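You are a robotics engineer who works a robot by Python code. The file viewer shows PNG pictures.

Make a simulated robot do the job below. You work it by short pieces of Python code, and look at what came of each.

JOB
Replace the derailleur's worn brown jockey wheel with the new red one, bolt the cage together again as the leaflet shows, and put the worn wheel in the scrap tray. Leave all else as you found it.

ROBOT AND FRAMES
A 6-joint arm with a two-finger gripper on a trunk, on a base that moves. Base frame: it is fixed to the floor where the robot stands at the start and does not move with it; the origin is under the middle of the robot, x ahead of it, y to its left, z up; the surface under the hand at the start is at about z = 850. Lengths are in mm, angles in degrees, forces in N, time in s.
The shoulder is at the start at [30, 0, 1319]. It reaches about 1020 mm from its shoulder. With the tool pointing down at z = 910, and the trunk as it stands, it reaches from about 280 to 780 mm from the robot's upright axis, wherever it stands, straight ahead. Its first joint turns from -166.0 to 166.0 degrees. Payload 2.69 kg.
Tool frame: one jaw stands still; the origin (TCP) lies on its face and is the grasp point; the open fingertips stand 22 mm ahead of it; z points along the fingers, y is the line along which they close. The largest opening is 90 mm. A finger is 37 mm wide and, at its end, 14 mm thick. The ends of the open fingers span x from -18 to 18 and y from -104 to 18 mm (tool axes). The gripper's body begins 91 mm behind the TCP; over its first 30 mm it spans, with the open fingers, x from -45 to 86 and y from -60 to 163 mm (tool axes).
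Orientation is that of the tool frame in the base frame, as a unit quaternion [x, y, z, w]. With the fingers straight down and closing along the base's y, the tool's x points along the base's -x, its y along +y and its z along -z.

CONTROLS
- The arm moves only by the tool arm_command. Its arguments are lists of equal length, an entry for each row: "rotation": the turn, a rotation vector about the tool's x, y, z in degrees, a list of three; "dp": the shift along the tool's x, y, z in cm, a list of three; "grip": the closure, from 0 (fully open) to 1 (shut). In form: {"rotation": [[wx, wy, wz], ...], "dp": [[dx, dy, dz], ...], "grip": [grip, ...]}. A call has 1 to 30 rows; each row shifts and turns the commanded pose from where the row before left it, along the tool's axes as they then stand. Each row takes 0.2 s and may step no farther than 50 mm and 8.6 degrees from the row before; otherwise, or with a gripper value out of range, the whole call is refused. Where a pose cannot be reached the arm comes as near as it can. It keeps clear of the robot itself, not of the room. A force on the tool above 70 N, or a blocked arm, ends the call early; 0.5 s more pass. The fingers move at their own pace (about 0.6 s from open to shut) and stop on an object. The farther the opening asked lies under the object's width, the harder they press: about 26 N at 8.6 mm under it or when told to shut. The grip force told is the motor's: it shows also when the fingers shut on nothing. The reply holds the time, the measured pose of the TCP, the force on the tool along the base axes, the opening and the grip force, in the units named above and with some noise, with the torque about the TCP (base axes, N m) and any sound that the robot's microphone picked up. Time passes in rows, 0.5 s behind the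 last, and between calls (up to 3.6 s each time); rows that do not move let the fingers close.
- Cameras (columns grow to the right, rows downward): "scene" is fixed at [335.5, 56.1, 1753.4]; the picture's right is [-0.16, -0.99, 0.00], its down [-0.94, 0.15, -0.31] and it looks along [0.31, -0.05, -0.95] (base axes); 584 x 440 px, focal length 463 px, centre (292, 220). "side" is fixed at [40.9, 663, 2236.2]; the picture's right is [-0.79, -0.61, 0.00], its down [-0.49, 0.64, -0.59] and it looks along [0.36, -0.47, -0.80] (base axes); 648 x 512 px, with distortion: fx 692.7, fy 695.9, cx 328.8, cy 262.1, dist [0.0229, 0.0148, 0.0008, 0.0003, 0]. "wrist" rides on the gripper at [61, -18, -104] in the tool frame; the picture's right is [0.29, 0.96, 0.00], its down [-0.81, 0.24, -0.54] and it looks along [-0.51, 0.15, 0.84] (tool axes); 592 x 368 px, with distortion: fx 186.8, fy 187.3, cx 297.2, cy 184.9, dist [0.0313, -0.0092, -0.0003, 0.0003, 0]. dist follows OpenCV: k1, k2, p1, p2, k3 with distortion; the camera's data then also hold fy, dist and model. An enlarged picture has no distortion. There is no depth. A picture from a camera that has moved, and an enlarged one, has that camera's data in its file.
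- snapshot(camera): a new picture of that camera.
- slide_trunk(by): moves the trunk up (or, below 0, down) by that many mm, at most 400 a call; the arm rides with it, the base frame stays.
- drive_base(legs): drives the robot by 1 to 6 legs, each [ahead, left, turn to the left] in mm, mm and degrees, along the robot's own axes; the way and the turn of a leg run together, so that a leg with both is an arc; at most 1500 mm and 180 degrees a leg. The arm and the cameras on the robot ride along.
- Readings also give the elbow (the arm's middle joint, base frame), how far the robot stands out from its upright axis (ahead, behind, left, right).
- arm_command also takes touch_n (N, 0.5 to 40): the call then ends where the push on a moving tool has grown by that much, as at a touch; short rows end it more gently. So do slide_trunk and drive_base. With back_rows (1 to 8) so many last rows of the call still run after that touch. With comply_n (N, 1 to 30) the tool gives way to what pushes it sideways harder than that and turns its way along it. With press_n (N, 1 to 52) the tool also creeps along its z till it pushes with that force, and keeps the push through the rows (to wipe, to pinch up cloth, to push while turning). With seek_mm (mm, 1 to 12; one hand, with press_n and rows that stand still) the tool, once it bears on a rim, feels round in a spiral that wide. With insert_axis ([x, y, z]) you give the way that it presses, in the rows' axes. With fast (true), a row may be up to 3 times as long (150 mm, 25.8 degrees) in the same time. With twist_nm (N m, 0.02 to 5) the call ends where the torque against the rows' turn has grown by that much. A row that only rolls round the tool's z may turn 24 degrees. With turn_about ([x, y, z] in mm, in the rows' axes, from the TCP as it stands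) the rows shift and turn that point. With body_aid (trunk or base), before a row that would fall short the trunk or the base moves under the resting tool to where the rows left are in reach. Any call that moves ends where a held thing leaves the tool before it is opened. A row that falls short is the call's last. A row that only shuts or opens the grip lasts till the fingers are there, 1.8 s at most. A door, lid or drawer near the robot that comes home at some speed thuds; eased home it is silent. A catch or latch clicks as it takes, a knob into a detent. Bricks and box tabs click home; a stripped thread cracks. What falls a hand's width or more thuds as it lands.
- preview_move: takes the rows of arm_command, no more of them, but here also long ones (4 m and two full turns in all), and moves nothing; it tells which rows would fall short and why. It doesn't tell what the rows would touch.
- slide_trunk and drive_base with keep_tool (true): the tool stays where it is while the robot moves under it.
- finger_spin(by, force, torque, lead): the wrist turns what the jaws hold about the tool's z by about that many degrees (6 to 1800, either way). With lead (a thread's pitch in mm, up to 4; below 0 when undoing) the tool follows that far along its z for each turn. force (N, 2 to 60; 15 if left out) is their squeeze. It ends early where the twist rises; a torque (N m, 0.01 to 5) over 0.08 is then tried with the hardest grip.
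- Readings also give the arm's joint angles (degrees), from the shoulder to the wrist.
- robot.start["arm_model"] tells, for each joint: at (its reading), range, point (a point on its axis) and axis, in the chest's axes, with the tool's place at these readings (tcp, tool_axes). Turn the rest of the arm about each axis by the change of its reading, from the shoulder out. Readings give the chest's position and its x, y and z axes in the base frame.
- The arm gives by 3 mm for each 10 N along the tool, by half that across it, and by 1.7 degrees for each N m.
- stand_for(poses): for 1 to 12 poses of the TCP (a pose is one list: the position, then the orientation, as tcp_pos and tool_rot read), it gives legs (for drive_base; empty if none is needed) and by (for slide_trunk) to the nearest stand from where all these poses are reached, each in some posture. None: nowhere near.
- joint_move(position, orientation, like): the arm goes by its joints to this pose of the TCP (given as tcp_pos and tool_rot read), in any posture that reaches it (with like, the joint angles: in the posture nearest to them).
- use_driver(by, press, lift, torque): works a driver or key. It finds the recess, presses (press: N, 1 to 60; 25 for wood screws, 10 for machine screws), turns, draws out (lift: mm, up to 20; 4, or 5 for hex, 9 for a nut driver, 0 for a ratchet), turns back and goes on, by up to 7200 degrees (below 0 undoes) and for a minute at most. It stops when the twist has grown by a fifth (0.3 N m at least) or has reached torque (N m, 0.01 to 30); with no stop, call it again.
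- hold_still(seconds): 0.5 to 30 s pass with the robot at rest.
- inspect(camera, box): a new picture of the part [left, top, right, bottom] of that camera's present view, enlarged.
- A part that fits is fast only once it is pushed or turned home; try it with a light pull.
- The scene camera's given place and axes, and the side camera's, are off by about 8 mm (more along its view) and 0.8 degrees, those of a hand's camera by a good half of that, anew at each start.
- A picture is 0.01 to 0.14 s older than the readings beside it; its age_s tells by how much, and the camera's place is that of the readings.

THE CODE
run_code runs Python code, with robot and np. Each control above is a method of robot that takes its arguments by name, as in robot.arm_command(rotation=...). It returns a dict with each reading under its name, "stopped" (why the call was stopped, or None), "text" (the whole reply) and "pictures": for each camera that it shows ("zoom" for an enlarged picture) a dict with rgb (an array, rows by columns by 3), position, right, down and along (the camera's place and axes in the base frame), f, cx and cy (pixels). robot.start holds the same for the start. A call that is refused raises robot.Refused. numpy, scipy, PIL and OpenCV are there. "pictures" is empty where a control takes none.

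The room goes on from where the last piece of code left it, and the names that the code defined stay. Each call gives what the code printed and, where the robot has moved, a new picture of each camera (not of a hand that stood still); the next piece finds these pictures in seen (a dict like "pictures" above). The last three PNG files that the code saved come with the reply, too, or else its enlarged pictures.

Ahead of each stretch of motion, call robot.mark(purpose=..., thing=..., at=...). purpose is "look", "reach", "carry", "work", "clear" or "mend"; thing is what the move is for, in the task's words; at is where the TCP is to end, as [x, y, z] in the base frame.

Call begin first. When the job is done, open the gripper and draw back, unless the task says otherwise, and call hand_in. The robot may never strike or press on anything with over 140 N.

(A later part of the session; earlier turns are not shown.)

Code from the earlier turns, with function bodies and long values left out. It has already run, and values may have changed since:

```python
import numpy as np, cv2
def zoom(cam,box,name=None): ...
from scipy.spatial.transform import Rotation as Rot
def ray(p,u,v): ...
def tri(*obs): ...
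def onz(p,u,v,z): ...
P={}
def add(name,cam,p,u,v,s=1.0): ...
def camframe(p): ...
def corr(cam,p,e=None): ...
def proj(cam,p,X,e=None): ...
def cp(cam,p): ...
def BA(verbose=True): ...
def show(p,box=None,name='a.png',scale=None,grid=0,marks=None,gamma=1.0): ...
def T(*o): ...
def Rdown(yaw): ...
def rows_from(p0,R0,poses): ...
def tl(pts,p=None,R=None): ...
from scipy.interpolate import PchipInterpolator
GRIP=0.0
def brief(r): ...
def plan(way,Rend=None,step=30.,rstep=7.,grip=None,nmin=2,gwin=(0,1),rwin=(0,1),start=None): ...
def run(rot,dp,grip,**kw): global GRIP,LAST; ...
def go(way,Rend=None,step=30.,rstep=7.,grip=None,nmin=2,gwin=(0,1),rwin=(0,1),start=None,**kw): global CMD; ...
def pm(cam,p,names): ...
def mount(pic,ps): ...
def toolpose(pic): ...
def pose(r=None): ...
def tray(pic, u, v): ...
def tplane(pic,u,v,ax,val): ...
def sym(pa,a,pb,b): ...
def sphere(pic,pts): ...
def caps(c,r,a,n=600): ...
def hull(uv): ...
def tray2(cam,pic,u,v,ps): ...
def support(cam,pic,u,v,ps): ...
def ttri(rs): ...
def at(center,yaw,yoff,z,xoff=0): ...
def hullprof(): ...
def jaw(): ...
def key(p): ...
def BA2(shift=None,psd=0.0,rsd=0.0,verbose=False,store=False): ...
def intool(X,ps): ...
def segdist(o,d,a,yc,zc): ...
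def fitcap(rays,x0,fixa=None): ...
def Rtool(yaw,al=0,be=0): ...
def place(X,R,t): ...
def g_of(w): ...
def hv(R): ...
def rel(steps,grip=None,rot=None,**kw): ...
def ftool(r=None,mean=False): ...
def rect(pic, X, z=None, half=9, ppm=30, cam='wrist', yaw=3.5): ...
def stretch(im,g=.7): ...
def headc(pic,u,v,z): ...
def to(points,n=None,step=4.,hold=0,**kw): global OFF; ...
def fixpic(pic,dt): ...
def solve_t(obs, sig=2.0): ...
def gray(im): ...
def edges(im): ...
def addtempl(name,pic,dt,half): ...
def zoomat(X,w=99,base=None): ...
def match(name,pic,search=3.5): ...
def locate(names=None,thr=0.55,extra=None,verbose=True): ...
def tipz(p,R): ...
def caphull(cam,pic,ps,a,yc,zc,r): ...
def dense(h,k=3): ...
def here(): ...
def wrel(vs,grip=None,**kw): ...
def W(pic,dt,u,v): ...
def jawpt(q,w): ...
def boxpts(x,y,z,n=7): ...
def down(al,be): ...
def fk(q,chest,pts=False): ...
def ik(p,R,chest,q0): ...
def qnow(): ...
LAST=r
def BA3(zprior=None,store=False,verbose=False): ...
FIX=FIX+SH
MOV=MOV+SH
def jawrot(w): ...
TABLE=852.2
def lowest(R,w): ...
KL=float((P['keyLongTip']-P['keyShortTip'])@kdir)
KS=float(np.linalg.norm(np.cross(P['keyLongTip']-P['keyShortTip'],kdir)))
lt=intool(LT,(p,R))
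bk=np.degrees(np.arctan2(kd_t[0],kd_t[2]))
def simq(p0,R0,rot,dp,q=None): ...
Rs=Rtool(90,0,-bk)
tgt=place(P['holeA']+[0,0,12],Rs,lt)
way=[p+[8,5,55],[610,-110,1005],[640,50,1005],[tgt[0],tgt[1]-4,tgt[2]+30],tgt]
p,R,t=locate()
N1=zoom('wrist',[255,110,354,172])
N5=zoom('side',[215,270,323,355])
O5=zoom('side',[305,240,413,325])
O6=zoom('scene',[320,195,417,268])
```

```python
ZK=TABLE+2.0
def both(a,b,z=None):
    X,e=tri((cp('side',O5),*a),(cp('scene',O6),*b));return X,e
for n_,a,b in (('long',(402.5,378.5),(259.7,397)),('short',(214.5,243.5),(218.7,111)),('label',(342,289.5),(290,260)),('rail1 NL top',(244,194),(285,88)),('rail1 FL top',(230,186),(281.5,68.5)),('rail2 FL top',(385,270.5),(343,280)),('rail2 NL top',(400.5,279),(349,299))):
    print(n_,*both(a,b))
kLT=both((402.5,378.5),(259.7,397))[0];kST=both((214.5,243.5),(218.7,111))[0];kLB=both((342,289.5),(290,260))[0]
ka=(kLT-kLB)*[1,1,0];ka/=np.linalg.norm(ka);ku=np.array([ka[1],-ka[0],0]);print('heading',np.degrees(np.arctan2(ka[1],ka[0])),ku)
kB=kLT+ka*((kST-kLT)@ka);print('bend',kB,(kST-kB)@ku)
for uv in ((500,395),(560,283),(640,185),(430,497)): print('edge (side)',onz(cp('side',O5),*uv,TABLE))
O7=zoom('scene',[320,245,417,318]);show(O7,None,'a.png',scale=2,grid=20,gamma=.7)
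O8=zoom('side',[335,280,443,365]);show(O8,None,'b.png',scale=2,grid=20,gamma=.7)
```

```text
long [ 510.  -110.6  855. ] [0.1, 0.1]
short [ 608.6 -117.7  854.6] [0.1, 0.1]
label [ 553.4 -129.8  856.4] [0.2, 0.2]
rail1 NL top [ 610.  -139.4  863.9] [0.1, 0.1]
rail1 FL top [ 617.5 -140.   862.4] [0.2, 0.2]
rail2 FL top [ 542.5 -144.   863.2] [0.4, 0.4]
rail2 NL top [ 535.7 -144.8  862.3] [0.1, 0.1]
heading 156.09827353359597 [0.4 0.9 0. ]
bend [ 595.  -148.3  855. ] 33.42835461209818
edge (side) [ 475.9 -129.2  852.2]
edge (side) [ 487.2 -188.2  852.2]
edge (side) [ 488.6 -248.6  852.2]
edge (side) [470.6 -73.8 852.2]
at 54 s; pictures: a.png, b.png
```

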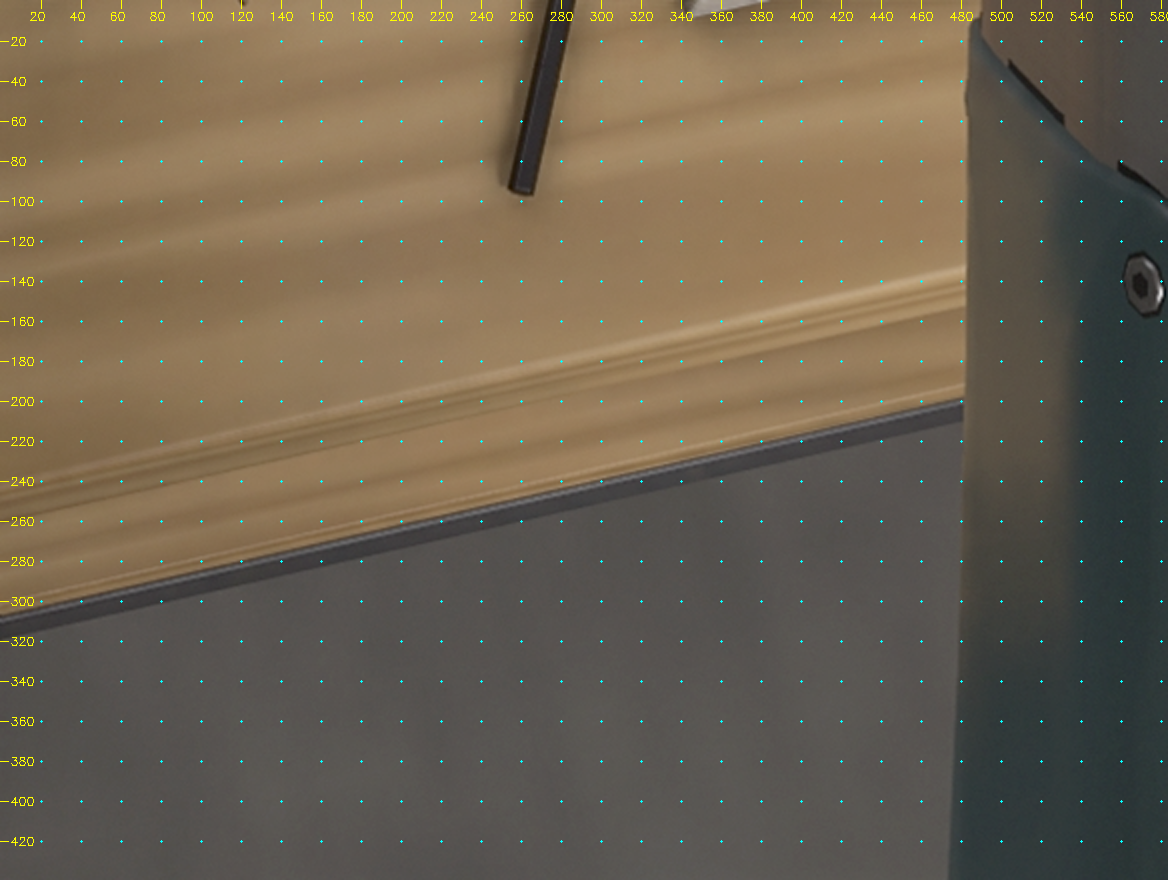

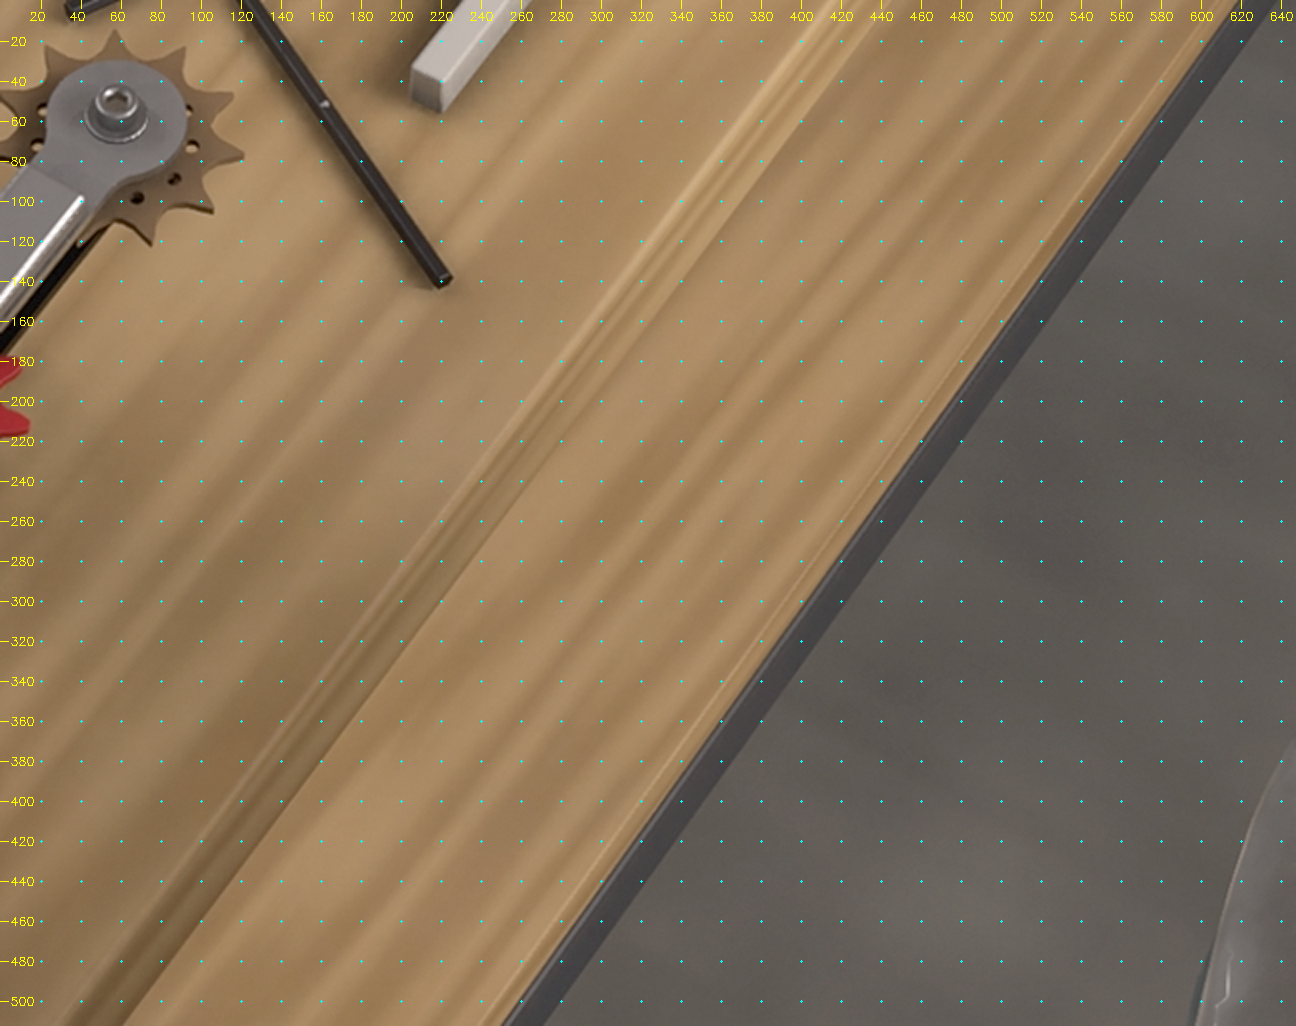

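```python
E_=[onz(cp('scene',O7),*uv,TABLE) for uv in((100,218),(290,176),(480,133))]+[onz(cp('side',O8),*uv,TABLE) for uv in((400,0),(250,206),(40,505))]
print(np.array(E_))
ec=np.polyfit([e[1] for e in E_],[e[0] for e in E_],1);edge=lambda y:np.polyval(ec,y);print(ec.tolist())
def sdbox(Q,c,h,yaw=0):
    q=Rot.from_euler('z',-yaw,degrees=True).apply(Q-np.array(c));d=np.abs(q)-h
    return np.linalg.norm(np.maximum(d,0),axis=1)+np.minimum(d.max(1),0)
def sdcyl(Q,c,r,z0,z1):
    d=np.column_stack([np.hypot(Q[:,0]-c[0],Q[:,1]-c[1])-r,np.abs(Q[:,2]-(z0+z1)/2)-(z1-z0)/2])
    return np.linalg.norm(np.maximum(d,0),axis=1)+np.minimum(d.max(1),0)
CYAW=np.degrees(np.arctan2(P['boltR'][0]-P['boltL'][0],P['boltL'][1]-P['boltR'][1]));CM=(P['boltR']+P['boltL'])/2;HZ=CM[2];PZ=HZ-6.1
OB={'bench':lambda Q:sdbox(Q,[edge(-100)+280,-100-300,TABLE-15],[280,575,15],0.8),
 'rail far':lambda Q:sdbox(Q,[615.5,-171.8,TABLE+5.2],[4,32.3,5.2],2.5),'rail near':lambda Q:sdbox(Q,[540.7,-176.4,TABLE+5.2],[4,32.3,5.2],2.5),
 'cross':lambda Q:sdbox(Q,[578,-174,TABLE+1],[34,6,1],2.5),
 'wheelR':lambda Q:sdcyl(Q,P['boltR'],23.5,PZ-8.5,PZ-5),'wheelL':lambda Q:sdcyl(Q,P['boltL'],23.5,PZ-8.5,PZ-5),
 'discR':lambda Q:sdcyl(Q,P['boltR'],13.6,PZ-14,PZ),'discL':lambda Q:sdcyl(Q,P['boltL'],13.6,PZ-14,PZ),
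 'rib':lambda Q:sdbox(Q,[CM[0],CM[1],PZ-4.5],[7.7,17.3,9.5],CYAW),
 'headR':lambda Q:sdcyl(Q,P['boltR'],4.3,PZ,HZ),'headL':lambda Q:sdcyl(Q,P['boltL'],4.3,PZ,HZ),
 'pivot':lambda Q:sdcyl(Q,P['pivot'],15,TABLE,904),'blue':lambda Q:sdbox(Q,[629.7,-30,TABLE+13],[18,26,13],CYAW),'links':lambda Q:sdbox(Q,[594,-21,888],[40,12,12],-13),
 'holder':lambda Q:sdbox(Q,[650.3,106,TABLE+7.2],[10.5,31,7.2],CYAW),'newwheel':lambda Q:sdcyl(Q,P['peg'],23.5,TABLE,884),'green':lambda Q:sdbox(Q,[554.7,113,TABLE+3.3],[38,35,3.3],CYAW)}
BODY=np.vstack([boxpts((-45,45),(-60,45),(-91,-125),9),boxpts((45,86),(-45,10),(-88,-125),6),boxpts((-32,32),(95,163),(-91,-165),7),boxpts((-20,20),(40,100),(-135,-175),4),caps((0,-240),60,0,300),caps((0,-170),52,0,300)])
MOV2=np.vstack([MOV,caps((-40,-50),11,11,300),caps((-46,-66),12,11,300)])
def clear(p,R,w,skip=(),top=4):
    parts={'fix':FIX,'mov':jawpt(MOV2,w),'body':BODY};out=[]
    for pn,Q in parts.items():
        Q=p+R.apply(Q)
        for on,f in OB.items():
            if on not in skip: out.append((round(float(f(Q).min()),1),pn,on))
    return sorted(out)[:top]
def hd(a): return np.array([np.cos(np.radians(a)),np.sin(np.radians(a)),0])
def pushpose(contact,heading,al,be,xoff,h):
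    R=Rtool(heading+90,al,be)
    p=place([contact[0],contact[1],TABLE+2],R,[xoff,-0.6,20]);p[2]=TABLE+h+lowest(R,1)[0];return p,R
arc=kB+6*ka+6*ku
c1=arc-8.3*hd(125)
pA1,RA1=pushpose(c1-2.0*hd(125),125,10,0,10,1.2)
print('start 1',pA1,clear(pA1,RA1,1));print('end 1',clear(pA1+22*hd(148),RA1,1))
kB2=kB+19*hd(148)
for be in (0,6,10,-6):
    p2,R2_=pushpose(kB2+17*ku-4.5*ka,158,5,be,0,0.8)
    print(be,'start 2',clear(p2,R2_,1,('bench',),3),[clear(p2+s*hd(166),R2_,1,('bench',),2) for s in(15,30,45,60)])
```

```text
[[ 479.7  -52.   852.2]
 [ 483.  -115.2  852.2]
 [ 486.6 -179.1  852.2]
 [ 493.  -211.3  852.2]
 [ 484.5  -93.5  852.2]
 [ 470.7   62.   852.2]]
[-0.07468617029308766, 475.59352624000763]
start 1 [ 588.  -152.1  874. ] [(-0.4, 'fix', 'rail far'), (-0.2, 'fix', 'cross'), (1.2, 'fix', 'bench'), (8.6, 'mov', 'wheelR')]
end 1 [(-1.3, 'mov', 'wheelR'), (1.2, 'fix', 'bench'), (4.4, 'mov', 'rail near'), (5.5, 'mov', 'discR')]
0 start 2 [(0.5, 'mov', 'wheelR'), (7.2, 'fix', 'rail far'), (7.8, 'mov', 'discR')] [[(2.1, 'mov', 'wheelR'), (9.5, 'mov', 'discR')], [(6.3, 'mov', 'wheelR'), (9.2, 'fix', 'wheelR')], [(6.5, 'fix', 'wheelR'), (10.5, 'fix', 'rail near')], [(8.7, 'fix', 'wheelR'), (13.0, 'fix', 'rail near')]]
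6 start 2 [(7.3, 'fix', 'rail far'), (7.4, 'mov', 'wheelR'), (15.3, 'mov', 'discR')] [[(5.9, 'mov', 'wheelR'), (12.9, 'mov', 'rail near')], [(9.9, 'mov', 'wheelR'), (11.2, 'mov', 'rail near')], [(9.8, 'fix', 'rail near'), (12.4, 'fix', 'wheelR')], [(12.3, 'fix', 'rail near'), (14.2, 'fix', 'wheelR')]]
10 start 2 [(7.4, 'fix', 'rail far'), (10.3, 'mov', 'wheelR'), (19.4, 'mov', 'discR')] [[(9.1, 'mov', 'wheelR'), (11.9, 'mov', 'rail near')], [(10.2, 'mov', 'rail near'), (12.8, 'mov', 'wheelR')], [(9.4, 'fix', 'rail near'), (14.9, 'mov', 'rail near')], [(11.9, 'fix', 'rail near'), (17.5, 'fix', 'wheelR')]]
-6 start 2 [(-1.6, 'mov', 'wheelR'), (0.7, 'mov', 'discR'), (7.1, 'fix', 'rail far')] [[(-1.3, 'mov', 'wheelR'), (2.8, 'mov', 'discR')], [(2.5, 'mov', 'wheelR'), (4.3, 'fix', 'wheelR')], [(0.5, 'fix', 'wheelR'), (9.7, 'fix', 'discR')], [(2.6, 'fix', 'wheelR'), (12.1, 'fix', 'discR')]]
at 54 s; pictures: none, as the robot has not moved
```

```python
OB['bench']=lambda Q:sdbox(Q,Rot.from_euler('z',3.8,degrees=True).apply([280,-300,0])+[483.3,-100,TABLE-15],[280,575,15],3.8)
res_=[]
for h_ in (110,118,125,132):
  for al in (0,5,10):
    for xo in (10,12):
        c1=arc-8.3*hd(h_);pa,Ra=pushpose(c1-1.8*hd(h_),h_,al,0,xo,1.5)
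        a=clear(pa,Ra,1,('bench',),2);b=clear(pa+15*hd(145),Ra,1,('bench','cross'),1)
        print(h_,al,xo,a,b)
```

```text
110 0 10 [(0.0, 'fix', 'cross'), (3.5, 'fix', 'rail far')] [(10.6, 'mov', 'rail near')]
110 0 12 [(-0.1, 'fix', 'cross'), (5.4, 'fix', 'rail far')] [(9.1, 'mov', 'rail near')]
110 5 10 [(0.2, 'fix', 'cross'), (3.7, 'fix', 'rail far')] [(3.2, 'mov', 'wheelR')]
110 5 12 [(0.1, 'fix', 'cross'), (5.6, 'fix', 'rail far')] [(3.4, 'mov', 'wheelR')]
110 10 10 [(0.9, 'fix', 'cross'), (3.9, 'fix', 'rail far')] [(-0.8, 'mov', 'wheelR')]
110 10 12 [(0.7, 'fix', 'cross'), (5.8, 'fix', 'rail far')] [(-0.8, 'mov', 'wheelR')]
118 0 10 [(-0.3, 'fix', 'cross'), (0.9, 'fix', 'rail far')] [(10.7, 'mov', 'rail near')]
118 0 12 [(-0.5, 'fix', 'cross'), (2.7, 'fix', 'rail far')] [(9.3, 'mov', 'rail near')]
118 5 10 [(-0.3, 'fix', 'cross'), (1.3, 'fix', 'rail far')] [(3.9, 'mov', 'wheelR')]
118 5 12 [(-0.4, 'fix', 'cross'), (3.1, 'fix', 'rail far')] [(4.6, 'mov', 'wheelR')]
118 10 10 [(0.4, 'fix', 'cross'), (1.6, 'fix', 'rail far')] [(-0.8, 'mov', 'wheelR')]
118 10 12 [(0.1, 'fix', 'cross'), (3.4, 'fix', 'rail far')] [(-0.6, 'mov', 'wheelR')]
125 0 10 [(-1.0, 'fix', 'rail far'), (-0.5, 'fix', 'cross')] [(10.7, 'fix', 'rail far')]
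125 0 12 [(-0.5, 'fix', 'cross'), (0.5, 'fix', 'rail far')] [(10.1, 'mov', 'rail near')]
125 5 10 [(-0.7, 'fix', 'rail far'), (-0.4, 'fix', 'cross')] [(5.9, 'mov', 'wheelR')]
125 5 12 [(-0.5, 'fix', 'cross'), (0.9, 'fix', 'rail far')] [(7.0, 'mov', 'wheelR')]
125 10 10 [(-0.3, 'fix', 'rail far'), (0.1, 'fix', 'cross')] [(0.4, 'mov', 'wheelR')]
125 10 12 [(0.1, 'fix', 'cross'), (1.3, 'fix', 'rail far')] [(0.9, 'mov', 'wheelR')]
132 0 10 [(-2.6, 'fix', 'rail far'), (-0.5, 'fix', 'cross')] [(8.8, 'fix', 'rail far')]
132 0 12 [(-1.4, 'fix', 'rail far'), (-0.5, 'fix', 'cross')] [(10.3, 'fix', 'rail far')]
132 5 10 [(-2.2, 'fix', 'rail far'), (-0.5, 'fix', 'cross')] [(7.8, 'mov', 'wheelR')]
132 5 12 [(-1.0, 'fix', 'rail far'), (-0.5, 'fix', 'cross')] [(9.1, 'mov', 'wheelR')]
132 10 10 [(-1.8, 'fix', 'rail far'), (0.1, 'fix', 'cross')] [(2.2, 'mov', 'wheelR')]
132 10 12 [(-0.5, 'fix', 'rail far'), (-0.0, 'fix', 'cross')] [(3.7, 'mov', 'wheelR')]
at 54 s; pictures: none, as the robot has not moved
```

```python
def euler_of(R):
    M=(Rdown(0).inv()*R)
    # R = Rz(yaw)*Rdown0*Rx(-al)*Ry(be) ; Rdown0 turns z over, so yaw appears negated
    a=M.as_euler('ZXY',degrees=True);return np.array([-a[0],-a[1],a[2]])
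def plan2(way,E1,E0=None,step=30.,rstep=7.5,grip=None,nmin=2,gwin=(0,1),rwin=(0,1),start=None,rollfast=False):
    p0,R0=start or pose();E0=euler_of(R0) if E0 is None else np.array(E0,float);E1=np.array(E1,float)
    W=np.array([p0]+[np.array(w,float) for w in way]);d=np.r_[0,np.cumsum(np.linalg.norm(np.diff(W,axis=0),axis=1)+1e-6)]
    f=PchipInterpolator(d/d[-1],W);g1=GRIP if grip is None else grip;n=nmin
    rw=rwin if isinstance(rwin[0],(tuple,list)) else [rwin]*3
    while True:
        t=np.arange(1,n+1)/n;s=0.55*t+0.45*(t*t*(3-2*t))
        win=lambda w: np.clip((s-w[0])/(w[1]-w[0]),0,1)
        B=np.column_stack([win(w) for w in rw])
        poses=[(f(a),Rtool(*(E0+(E1-E0)*b))) for a,b in zip(s,B)]
        rot,dp=rows_from(p0,R0,poses)
        if max(np.linalg.norm(dp,axis=1))*10<=step and max(np.linalg.norm(rot,axis=1))<=rstep: break
        n+=1
    return rot,dp,[float(GRIP+(g1-GRIP)*a) for a in win(gwin)],poses
def check(poses,g,skip=(),every=2):
    worst=min((clear(p,R,90*(1-gg),skip,1)[0]+(i,) for i,((p,R),gg) in enumerate(zip(poses,g)) if i%every==0 or i==len(poses)-1))
    q=qnow();ch=np.array(LAST['chest position']);Q=[];E=[]
    for p,R in poses:
        q,e=ik(p,R,ch,q);Q.append(q);E.append(e)
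    Q=np.array(Q);print('rows',len(poses),'clear',worst,'ik err',round(max(E),1),'end q',Q[-1],'min|j6|',np.abs(Q[:,4]).min().round(0),'max dq',np.abs(np.diff(Q,axis=0)).max(0) if len(Q)>1 else '')
    return worst[0],max(E)
print(euler_of(Rtool(30,20,-10)),euler_of(pose()[1]))
h_=121;c1=arc-8.3*hd(h_);pa,Ra=pushpose(c1-2.0*hd(h_),h_,2,-4,11.5,1.0);print(pa,clear(pa,Ra,1))
st=locate()[:2]
rot,dp,g,poses=plan2([[600,-152,975],pa+[0,0,14]],[h_+90-360,2,-4],start=st,rstep=8.3,rwin=[(0,.85),(0,.5),(0,.5)])
c,e=check(poses,g)
if c>3 and e<1:
    robot.mark(purpose='mend',thing='hex key',at=[float(v) for v in pa])
    r=run(rot,dp,g)
    p,R,t=locate();print(p-pa,euler_of(R))
    Q1=zoom('wrist',[200,60,400,200]);show(Q1,None,'a.png',scale=2,grid=20,gamma=.7,marks=[(proj('wrist',fixpic(Q1,t),[kLT,kST,kLB,c1,[610,-139.4,862.6]]),(255,0,255))])
    Q5=zoom('side',[305,225,413,310]);show(Q5,None,'b.png',scale=2,grid=20,gamma=.7)
```

```text
[ 30.  20. -10.] [21.1 19.1 39.5]
[ 588.6 -154.2  875.3] [(0.3, 'fix', 'cross'), (0.9, 'fix', 'rail far'), (1.0, 'fix', 'bench'), (11.1, 'mov', 'rail far')]
fix [ 0.4 -1.1 -0.5] [('blueR', 0.78)] [0.]
rows 34 clear (7.9, 'fix', 'rail far', 33) ik err 0.0 end q [ 12.4  46.3 116.9 -12.8  19.  148.9] min|j6| 19.0 max dq [ 1.9  1.6  3.3 11.9  5.7 20.4]
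t 61.3 tcp [587.8, -155.5, 888.4] yaw -149.3 lean [-2.77, -4.2] F [0.0, -0.9, -0.4] M [0.02, 0.0, -0.01] w 0.5 gf 4.8 j7 150.5 stop: None
    ["joints allow a turn about the tool's z of: [20.0, -320.0]"]
fix [0. 0. 0.] [] []
[-0.1 -0.  14.4] [-149.3    2.    -4.3]
at 61 s; pictures: scene, wrist, side, a.png, b.png
```

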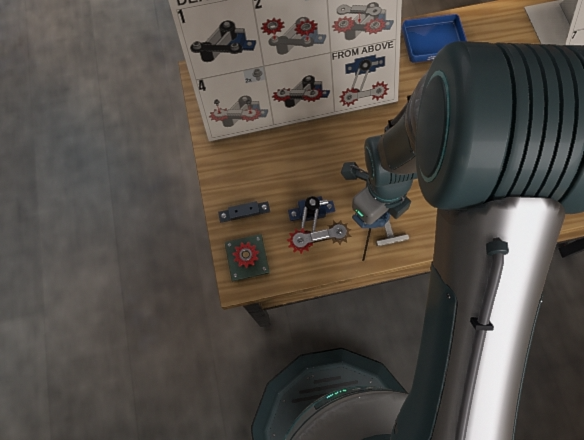

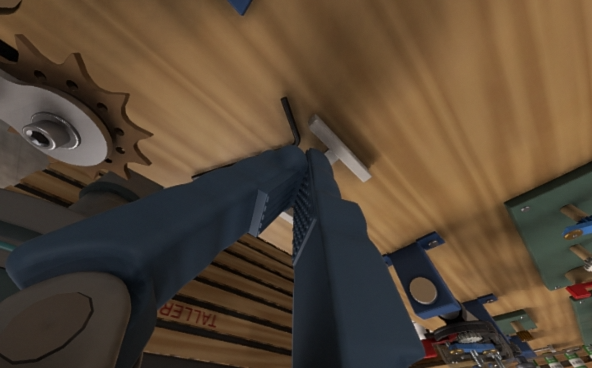

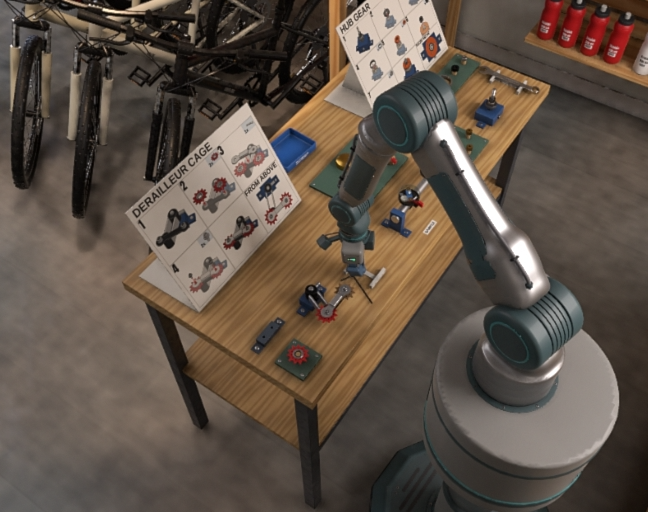

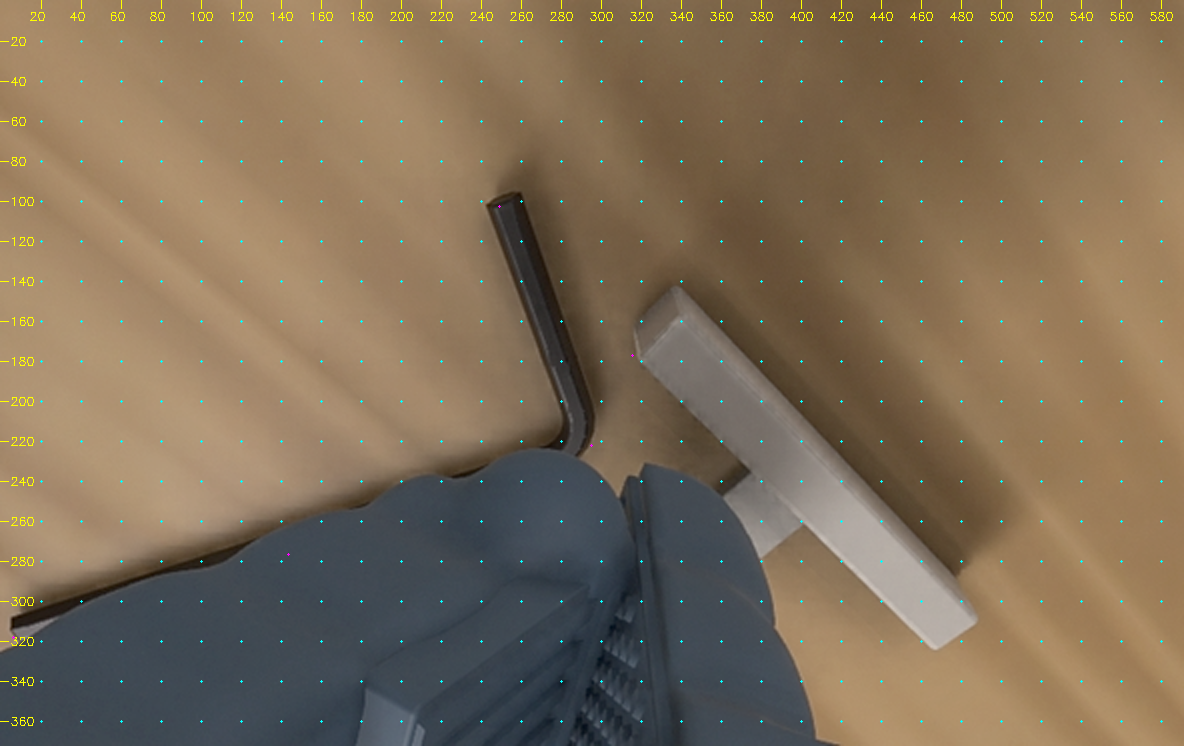

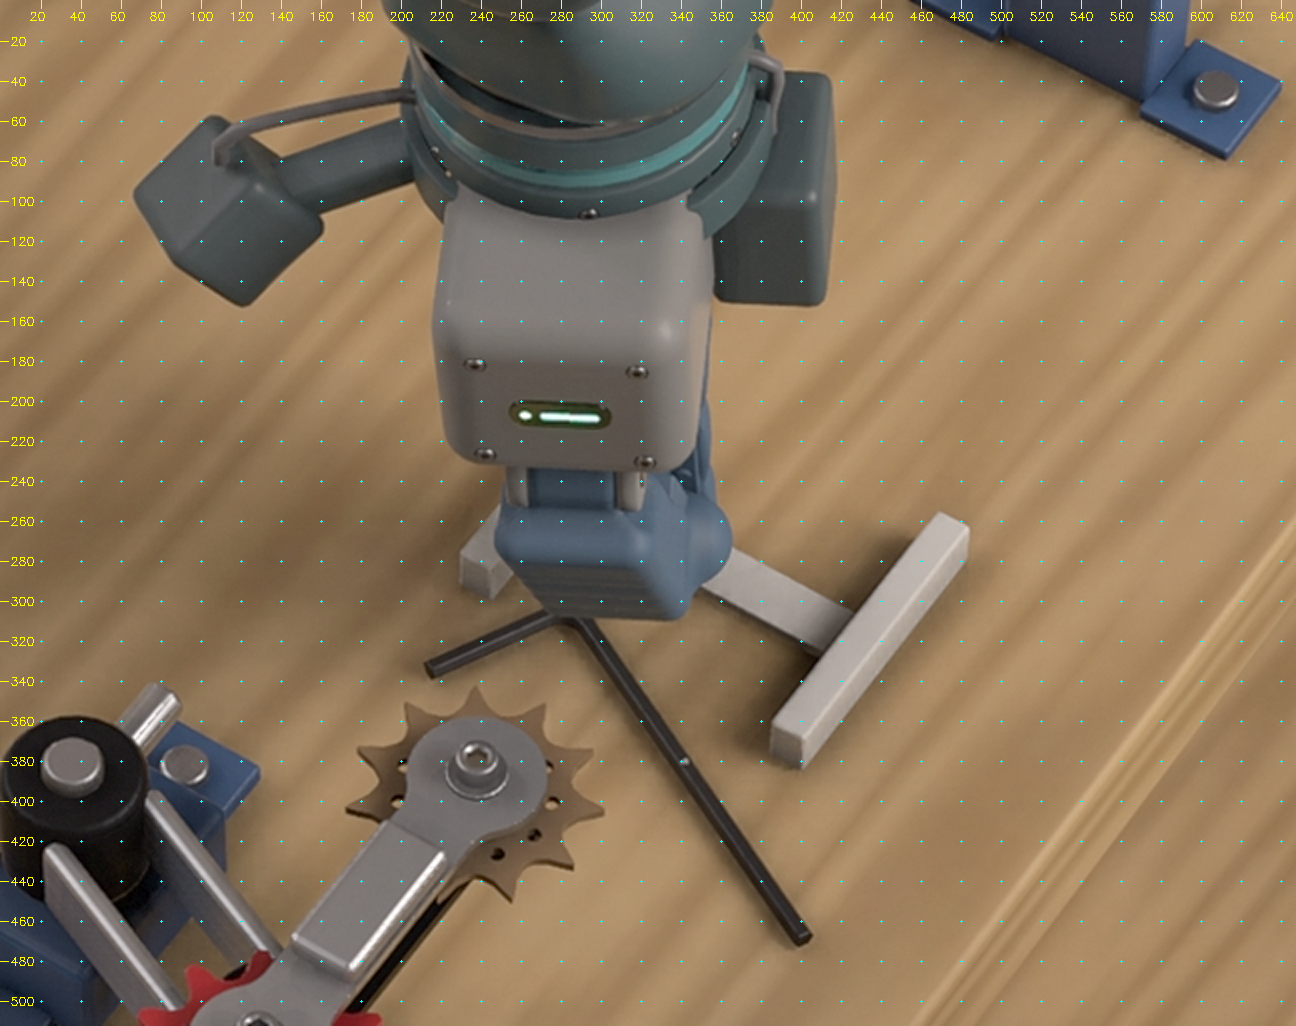

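```python
t,e=solve_t([(Q1,kST*[1,1,0]+[0,0,ZK],251.5,99),(Q1,np.array([610.2,-139.4,862.6]),320,179),(Q1,np.array([613.2,-203.7,862.6]),467,323.5),(Q1,kLT*[1,1,0]+[0,0,ZK],5,312)]);print(t,e)
p=toolpose(Q1)[0]+t
robot.mark(purpose='mend',thing='hex key',at=[float(v) for v in pa+15*hd(145)])
r=go([[pa[0],pa[1],pa[2]+7],pa+[0,0,-3]],None,step=2,start=(p,R),touch_n=3)
print(pose()[0]+t-pa)
Q2=zoom('wrist',[200,60,400,200]);show(Q2,None,'a.png',scale=2,grid=20,gamma=.7)
```

```text
[-0.9 -0.2  0.1] [ 0.4 12.5  1.   9.5]
t 64.2 tcp [588.3, -155.9, 872.6] yaw -149.3 lean [-2.69, -4.06] F [1.4, 1.4, 0.6] M [0.05, -0.03, -0.01] w 0.5 gf 4.8 j7 151.5 stop: stopped in row 12: the force on the tool changed by as much as was asked; the commanded pose now lies on the row's line, as far along as the tool got
    ["joints allow a turn about the tool's z of: [20.0, -320.0]", "stopped in row 12: the force on the tool changed by as much as was asked; the commanded pose now lies on the row's line, as far along as the tool got"]
[ 0.4 -0.9 -1.6]
at 64 s; pictures: scene, wrist, side, a.png
```

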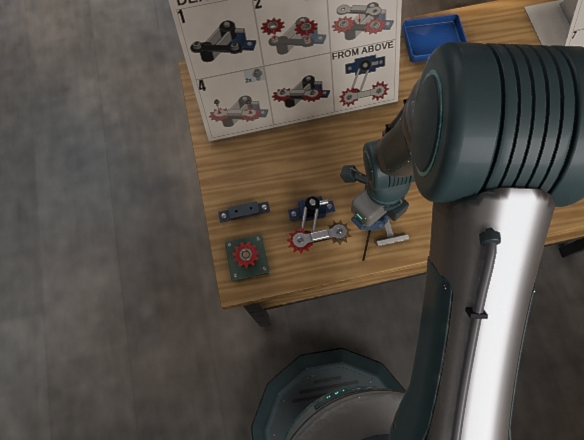

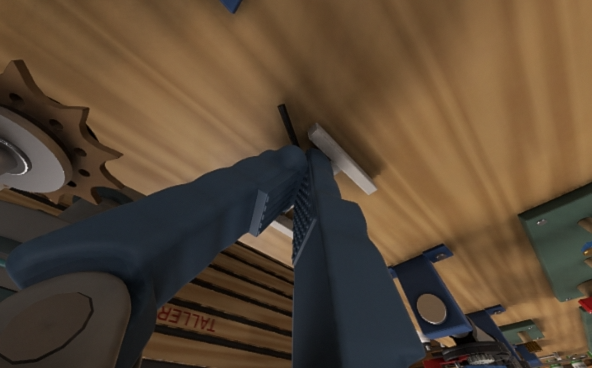

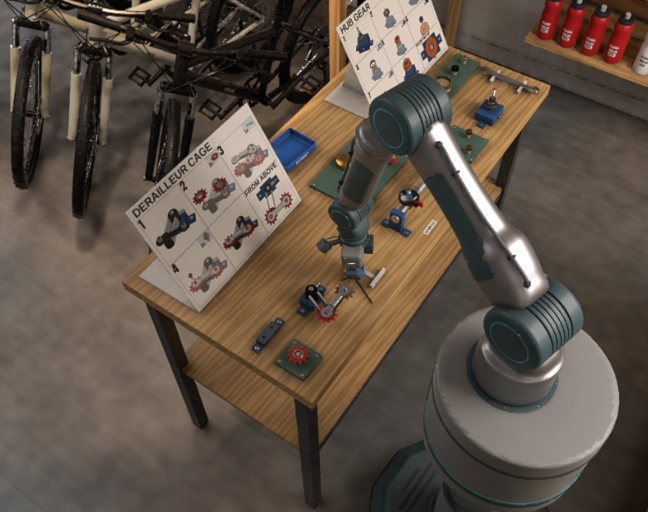

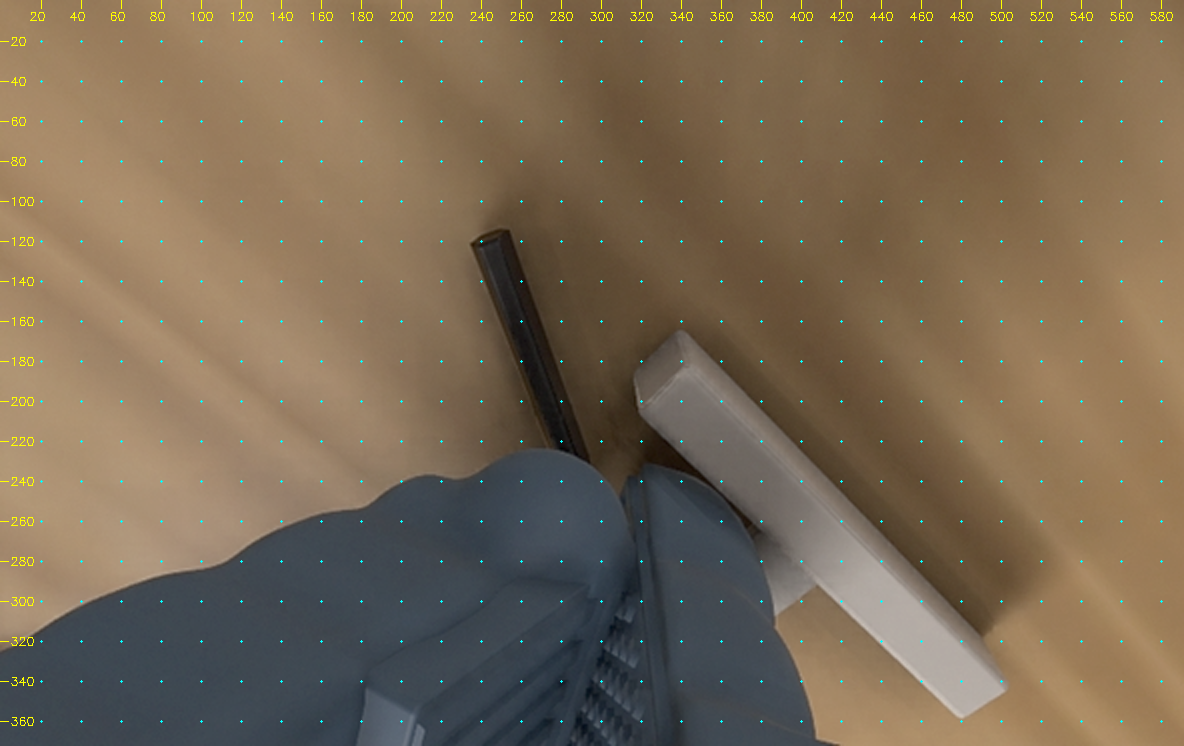

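```python
d=hd(142)
r=wrel([[0,0,1.0]+d*1,d*3,d*4,d*4,d*4,d*2.5],touch_n=6)
def seekey(box_side=[305,240,413,325],box_scene=[320,195,417,268]):
    global O5,O6
    O5=zoom('side',box_side);O6=zoom('scene',box_scene)
    show(O5,None,'a.png',scale=2,grid=20,gamma=.7);show(O6,None,'b.png',scale=2,grid=20,gamma=.7)
seekey()
Q3=zoom('wrist',[180,60,400,200]);show(Q3,None,'c.png',scale=2,grid=20,gamma=.7)
```

```text
t 65.7 tcp [575.1, -144.1, 874.2] yaw -149.3 lean [-2.58, -4.03] F [-1.0, -0.3, 0.2] M [0.0, 0.03, 0.02] w 0.5 gf 5.4 j7 154.4 stop: None
    ["joints allow a turn about the tool's z of: [20.0, -320.0]"]
at 66 s; pictures: scene, wrist, side, a.png, b.png, c.png
```

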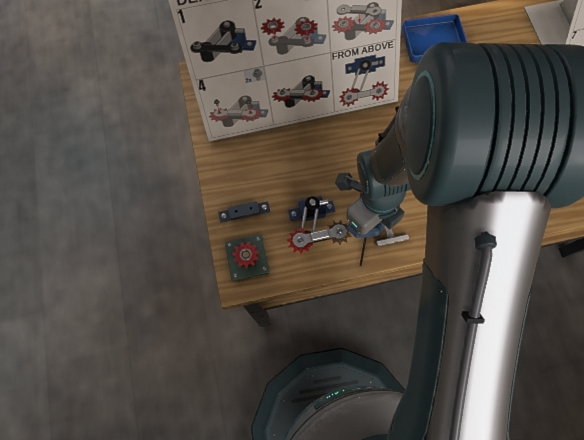

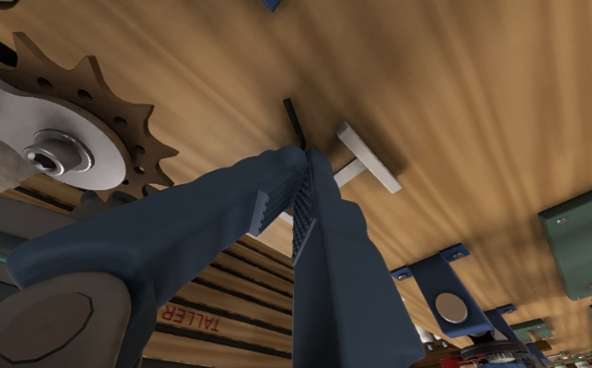

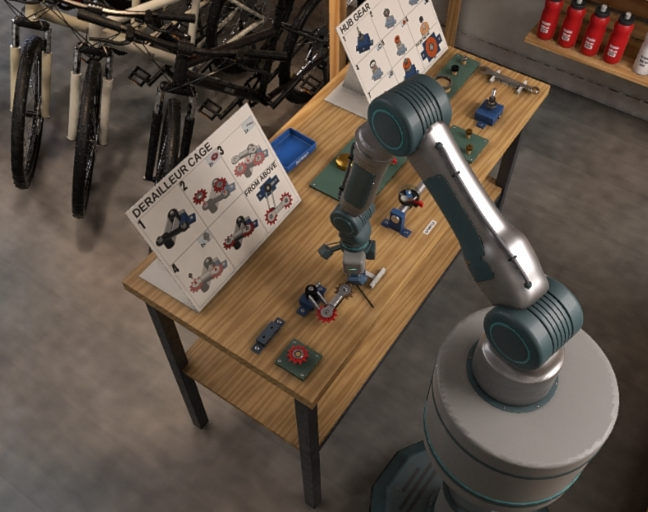

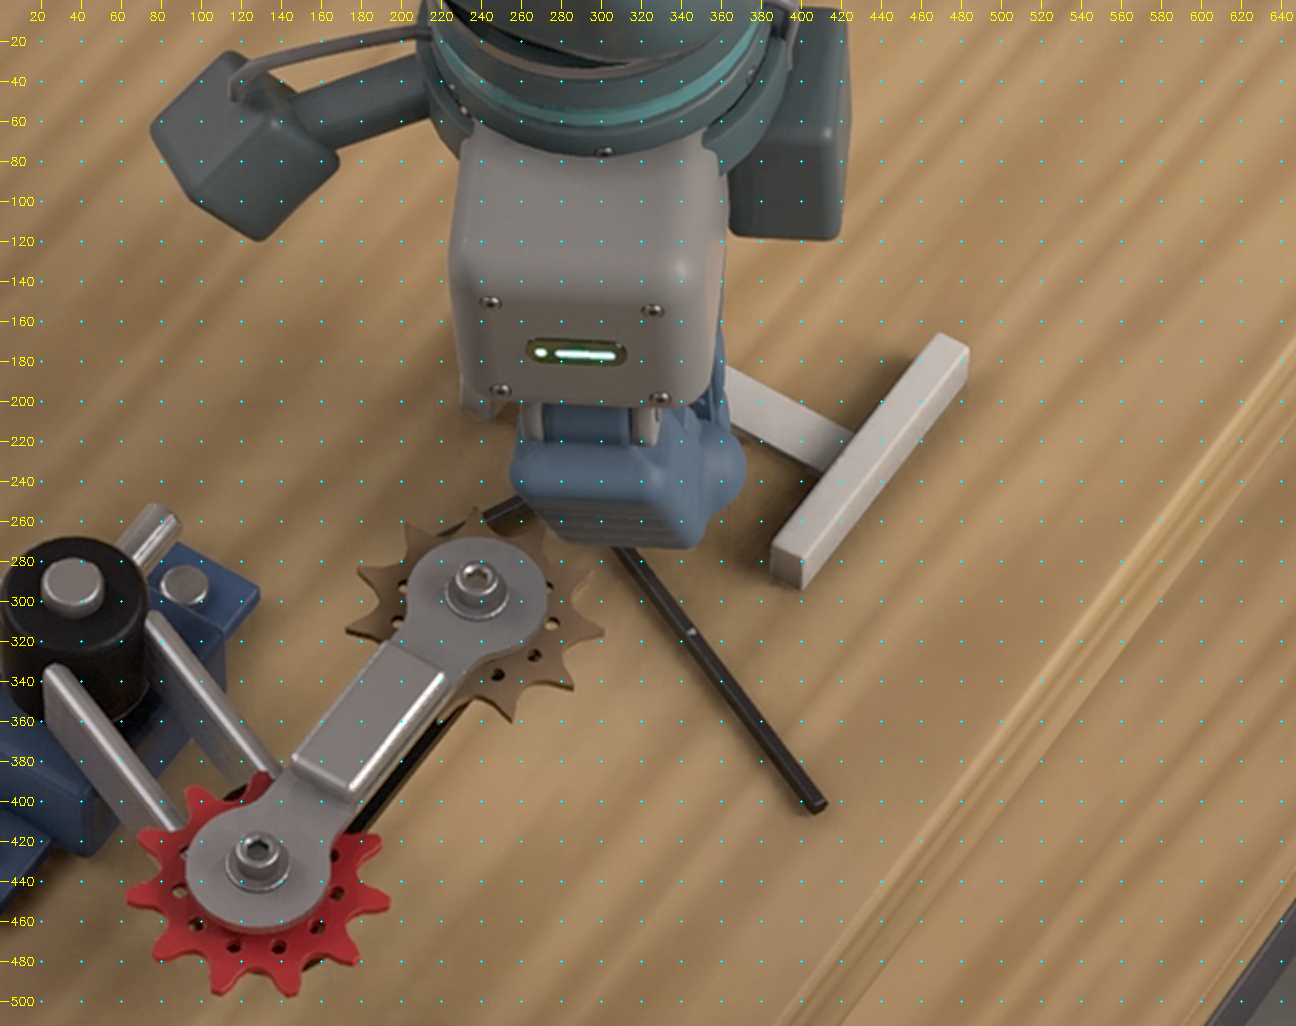

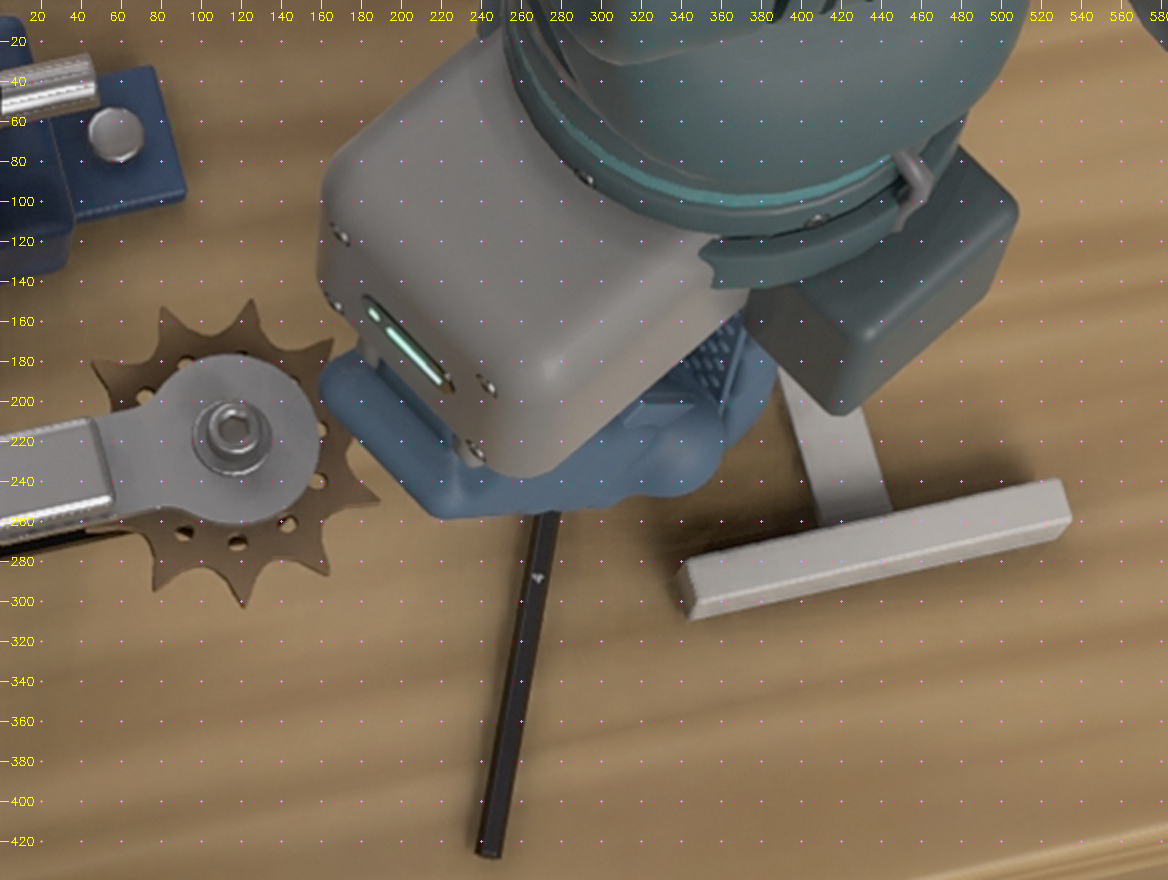

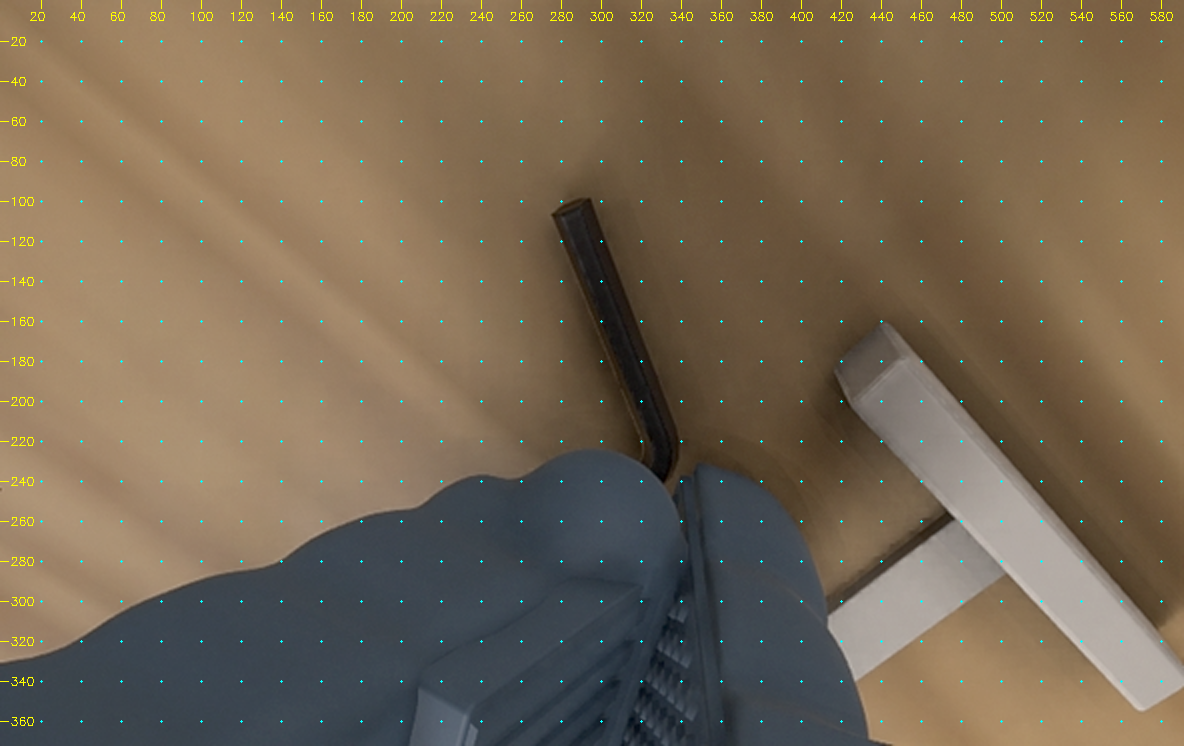

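```python
import inspect as _i
seekey()
w=robot.snapshot(camera='wrist')['pictures']['wrist']
show(w,None,'c.png',scale=2,grid=40,gamma=.8)
print(ka,ku,kB,kLT,kST,KL,KS,ZK)
print([ (y,edge(y).round(1)) for y in (-200,-150,-100,-50,0)])
print(list(OB))
p,R=pose();print(p,euler_of(R))
```

```text
[-0.9  0.4 -0. ] [0.4 0.9 0. ] [ 595.  -148.3  855. ] [ 510.  -110.6  855. ] [ 608.6 -117.7  854.6] 92.25639539824981 33.585850350633734 854.2
[(-200, np.float64(490.5)), (-150, np.float64(486.8)), (-100, np.float64(483.1)), (-50, np.float64(479.3)), (0, np.float64(475.6))]
['bench', 'rail far', 'rail near', 'cross', 'wheelR', 'wheelL', 'discR', 'discL', 'rib', 'headR', 'headL', 'pivot', 'blue', 'links', 'holder', 'newwheel', 'green']
[ 576.  -143.   874.7] [-149.2    2.2   -4.2]
at 66 s; pictures: a.png, b.png, c.png
```

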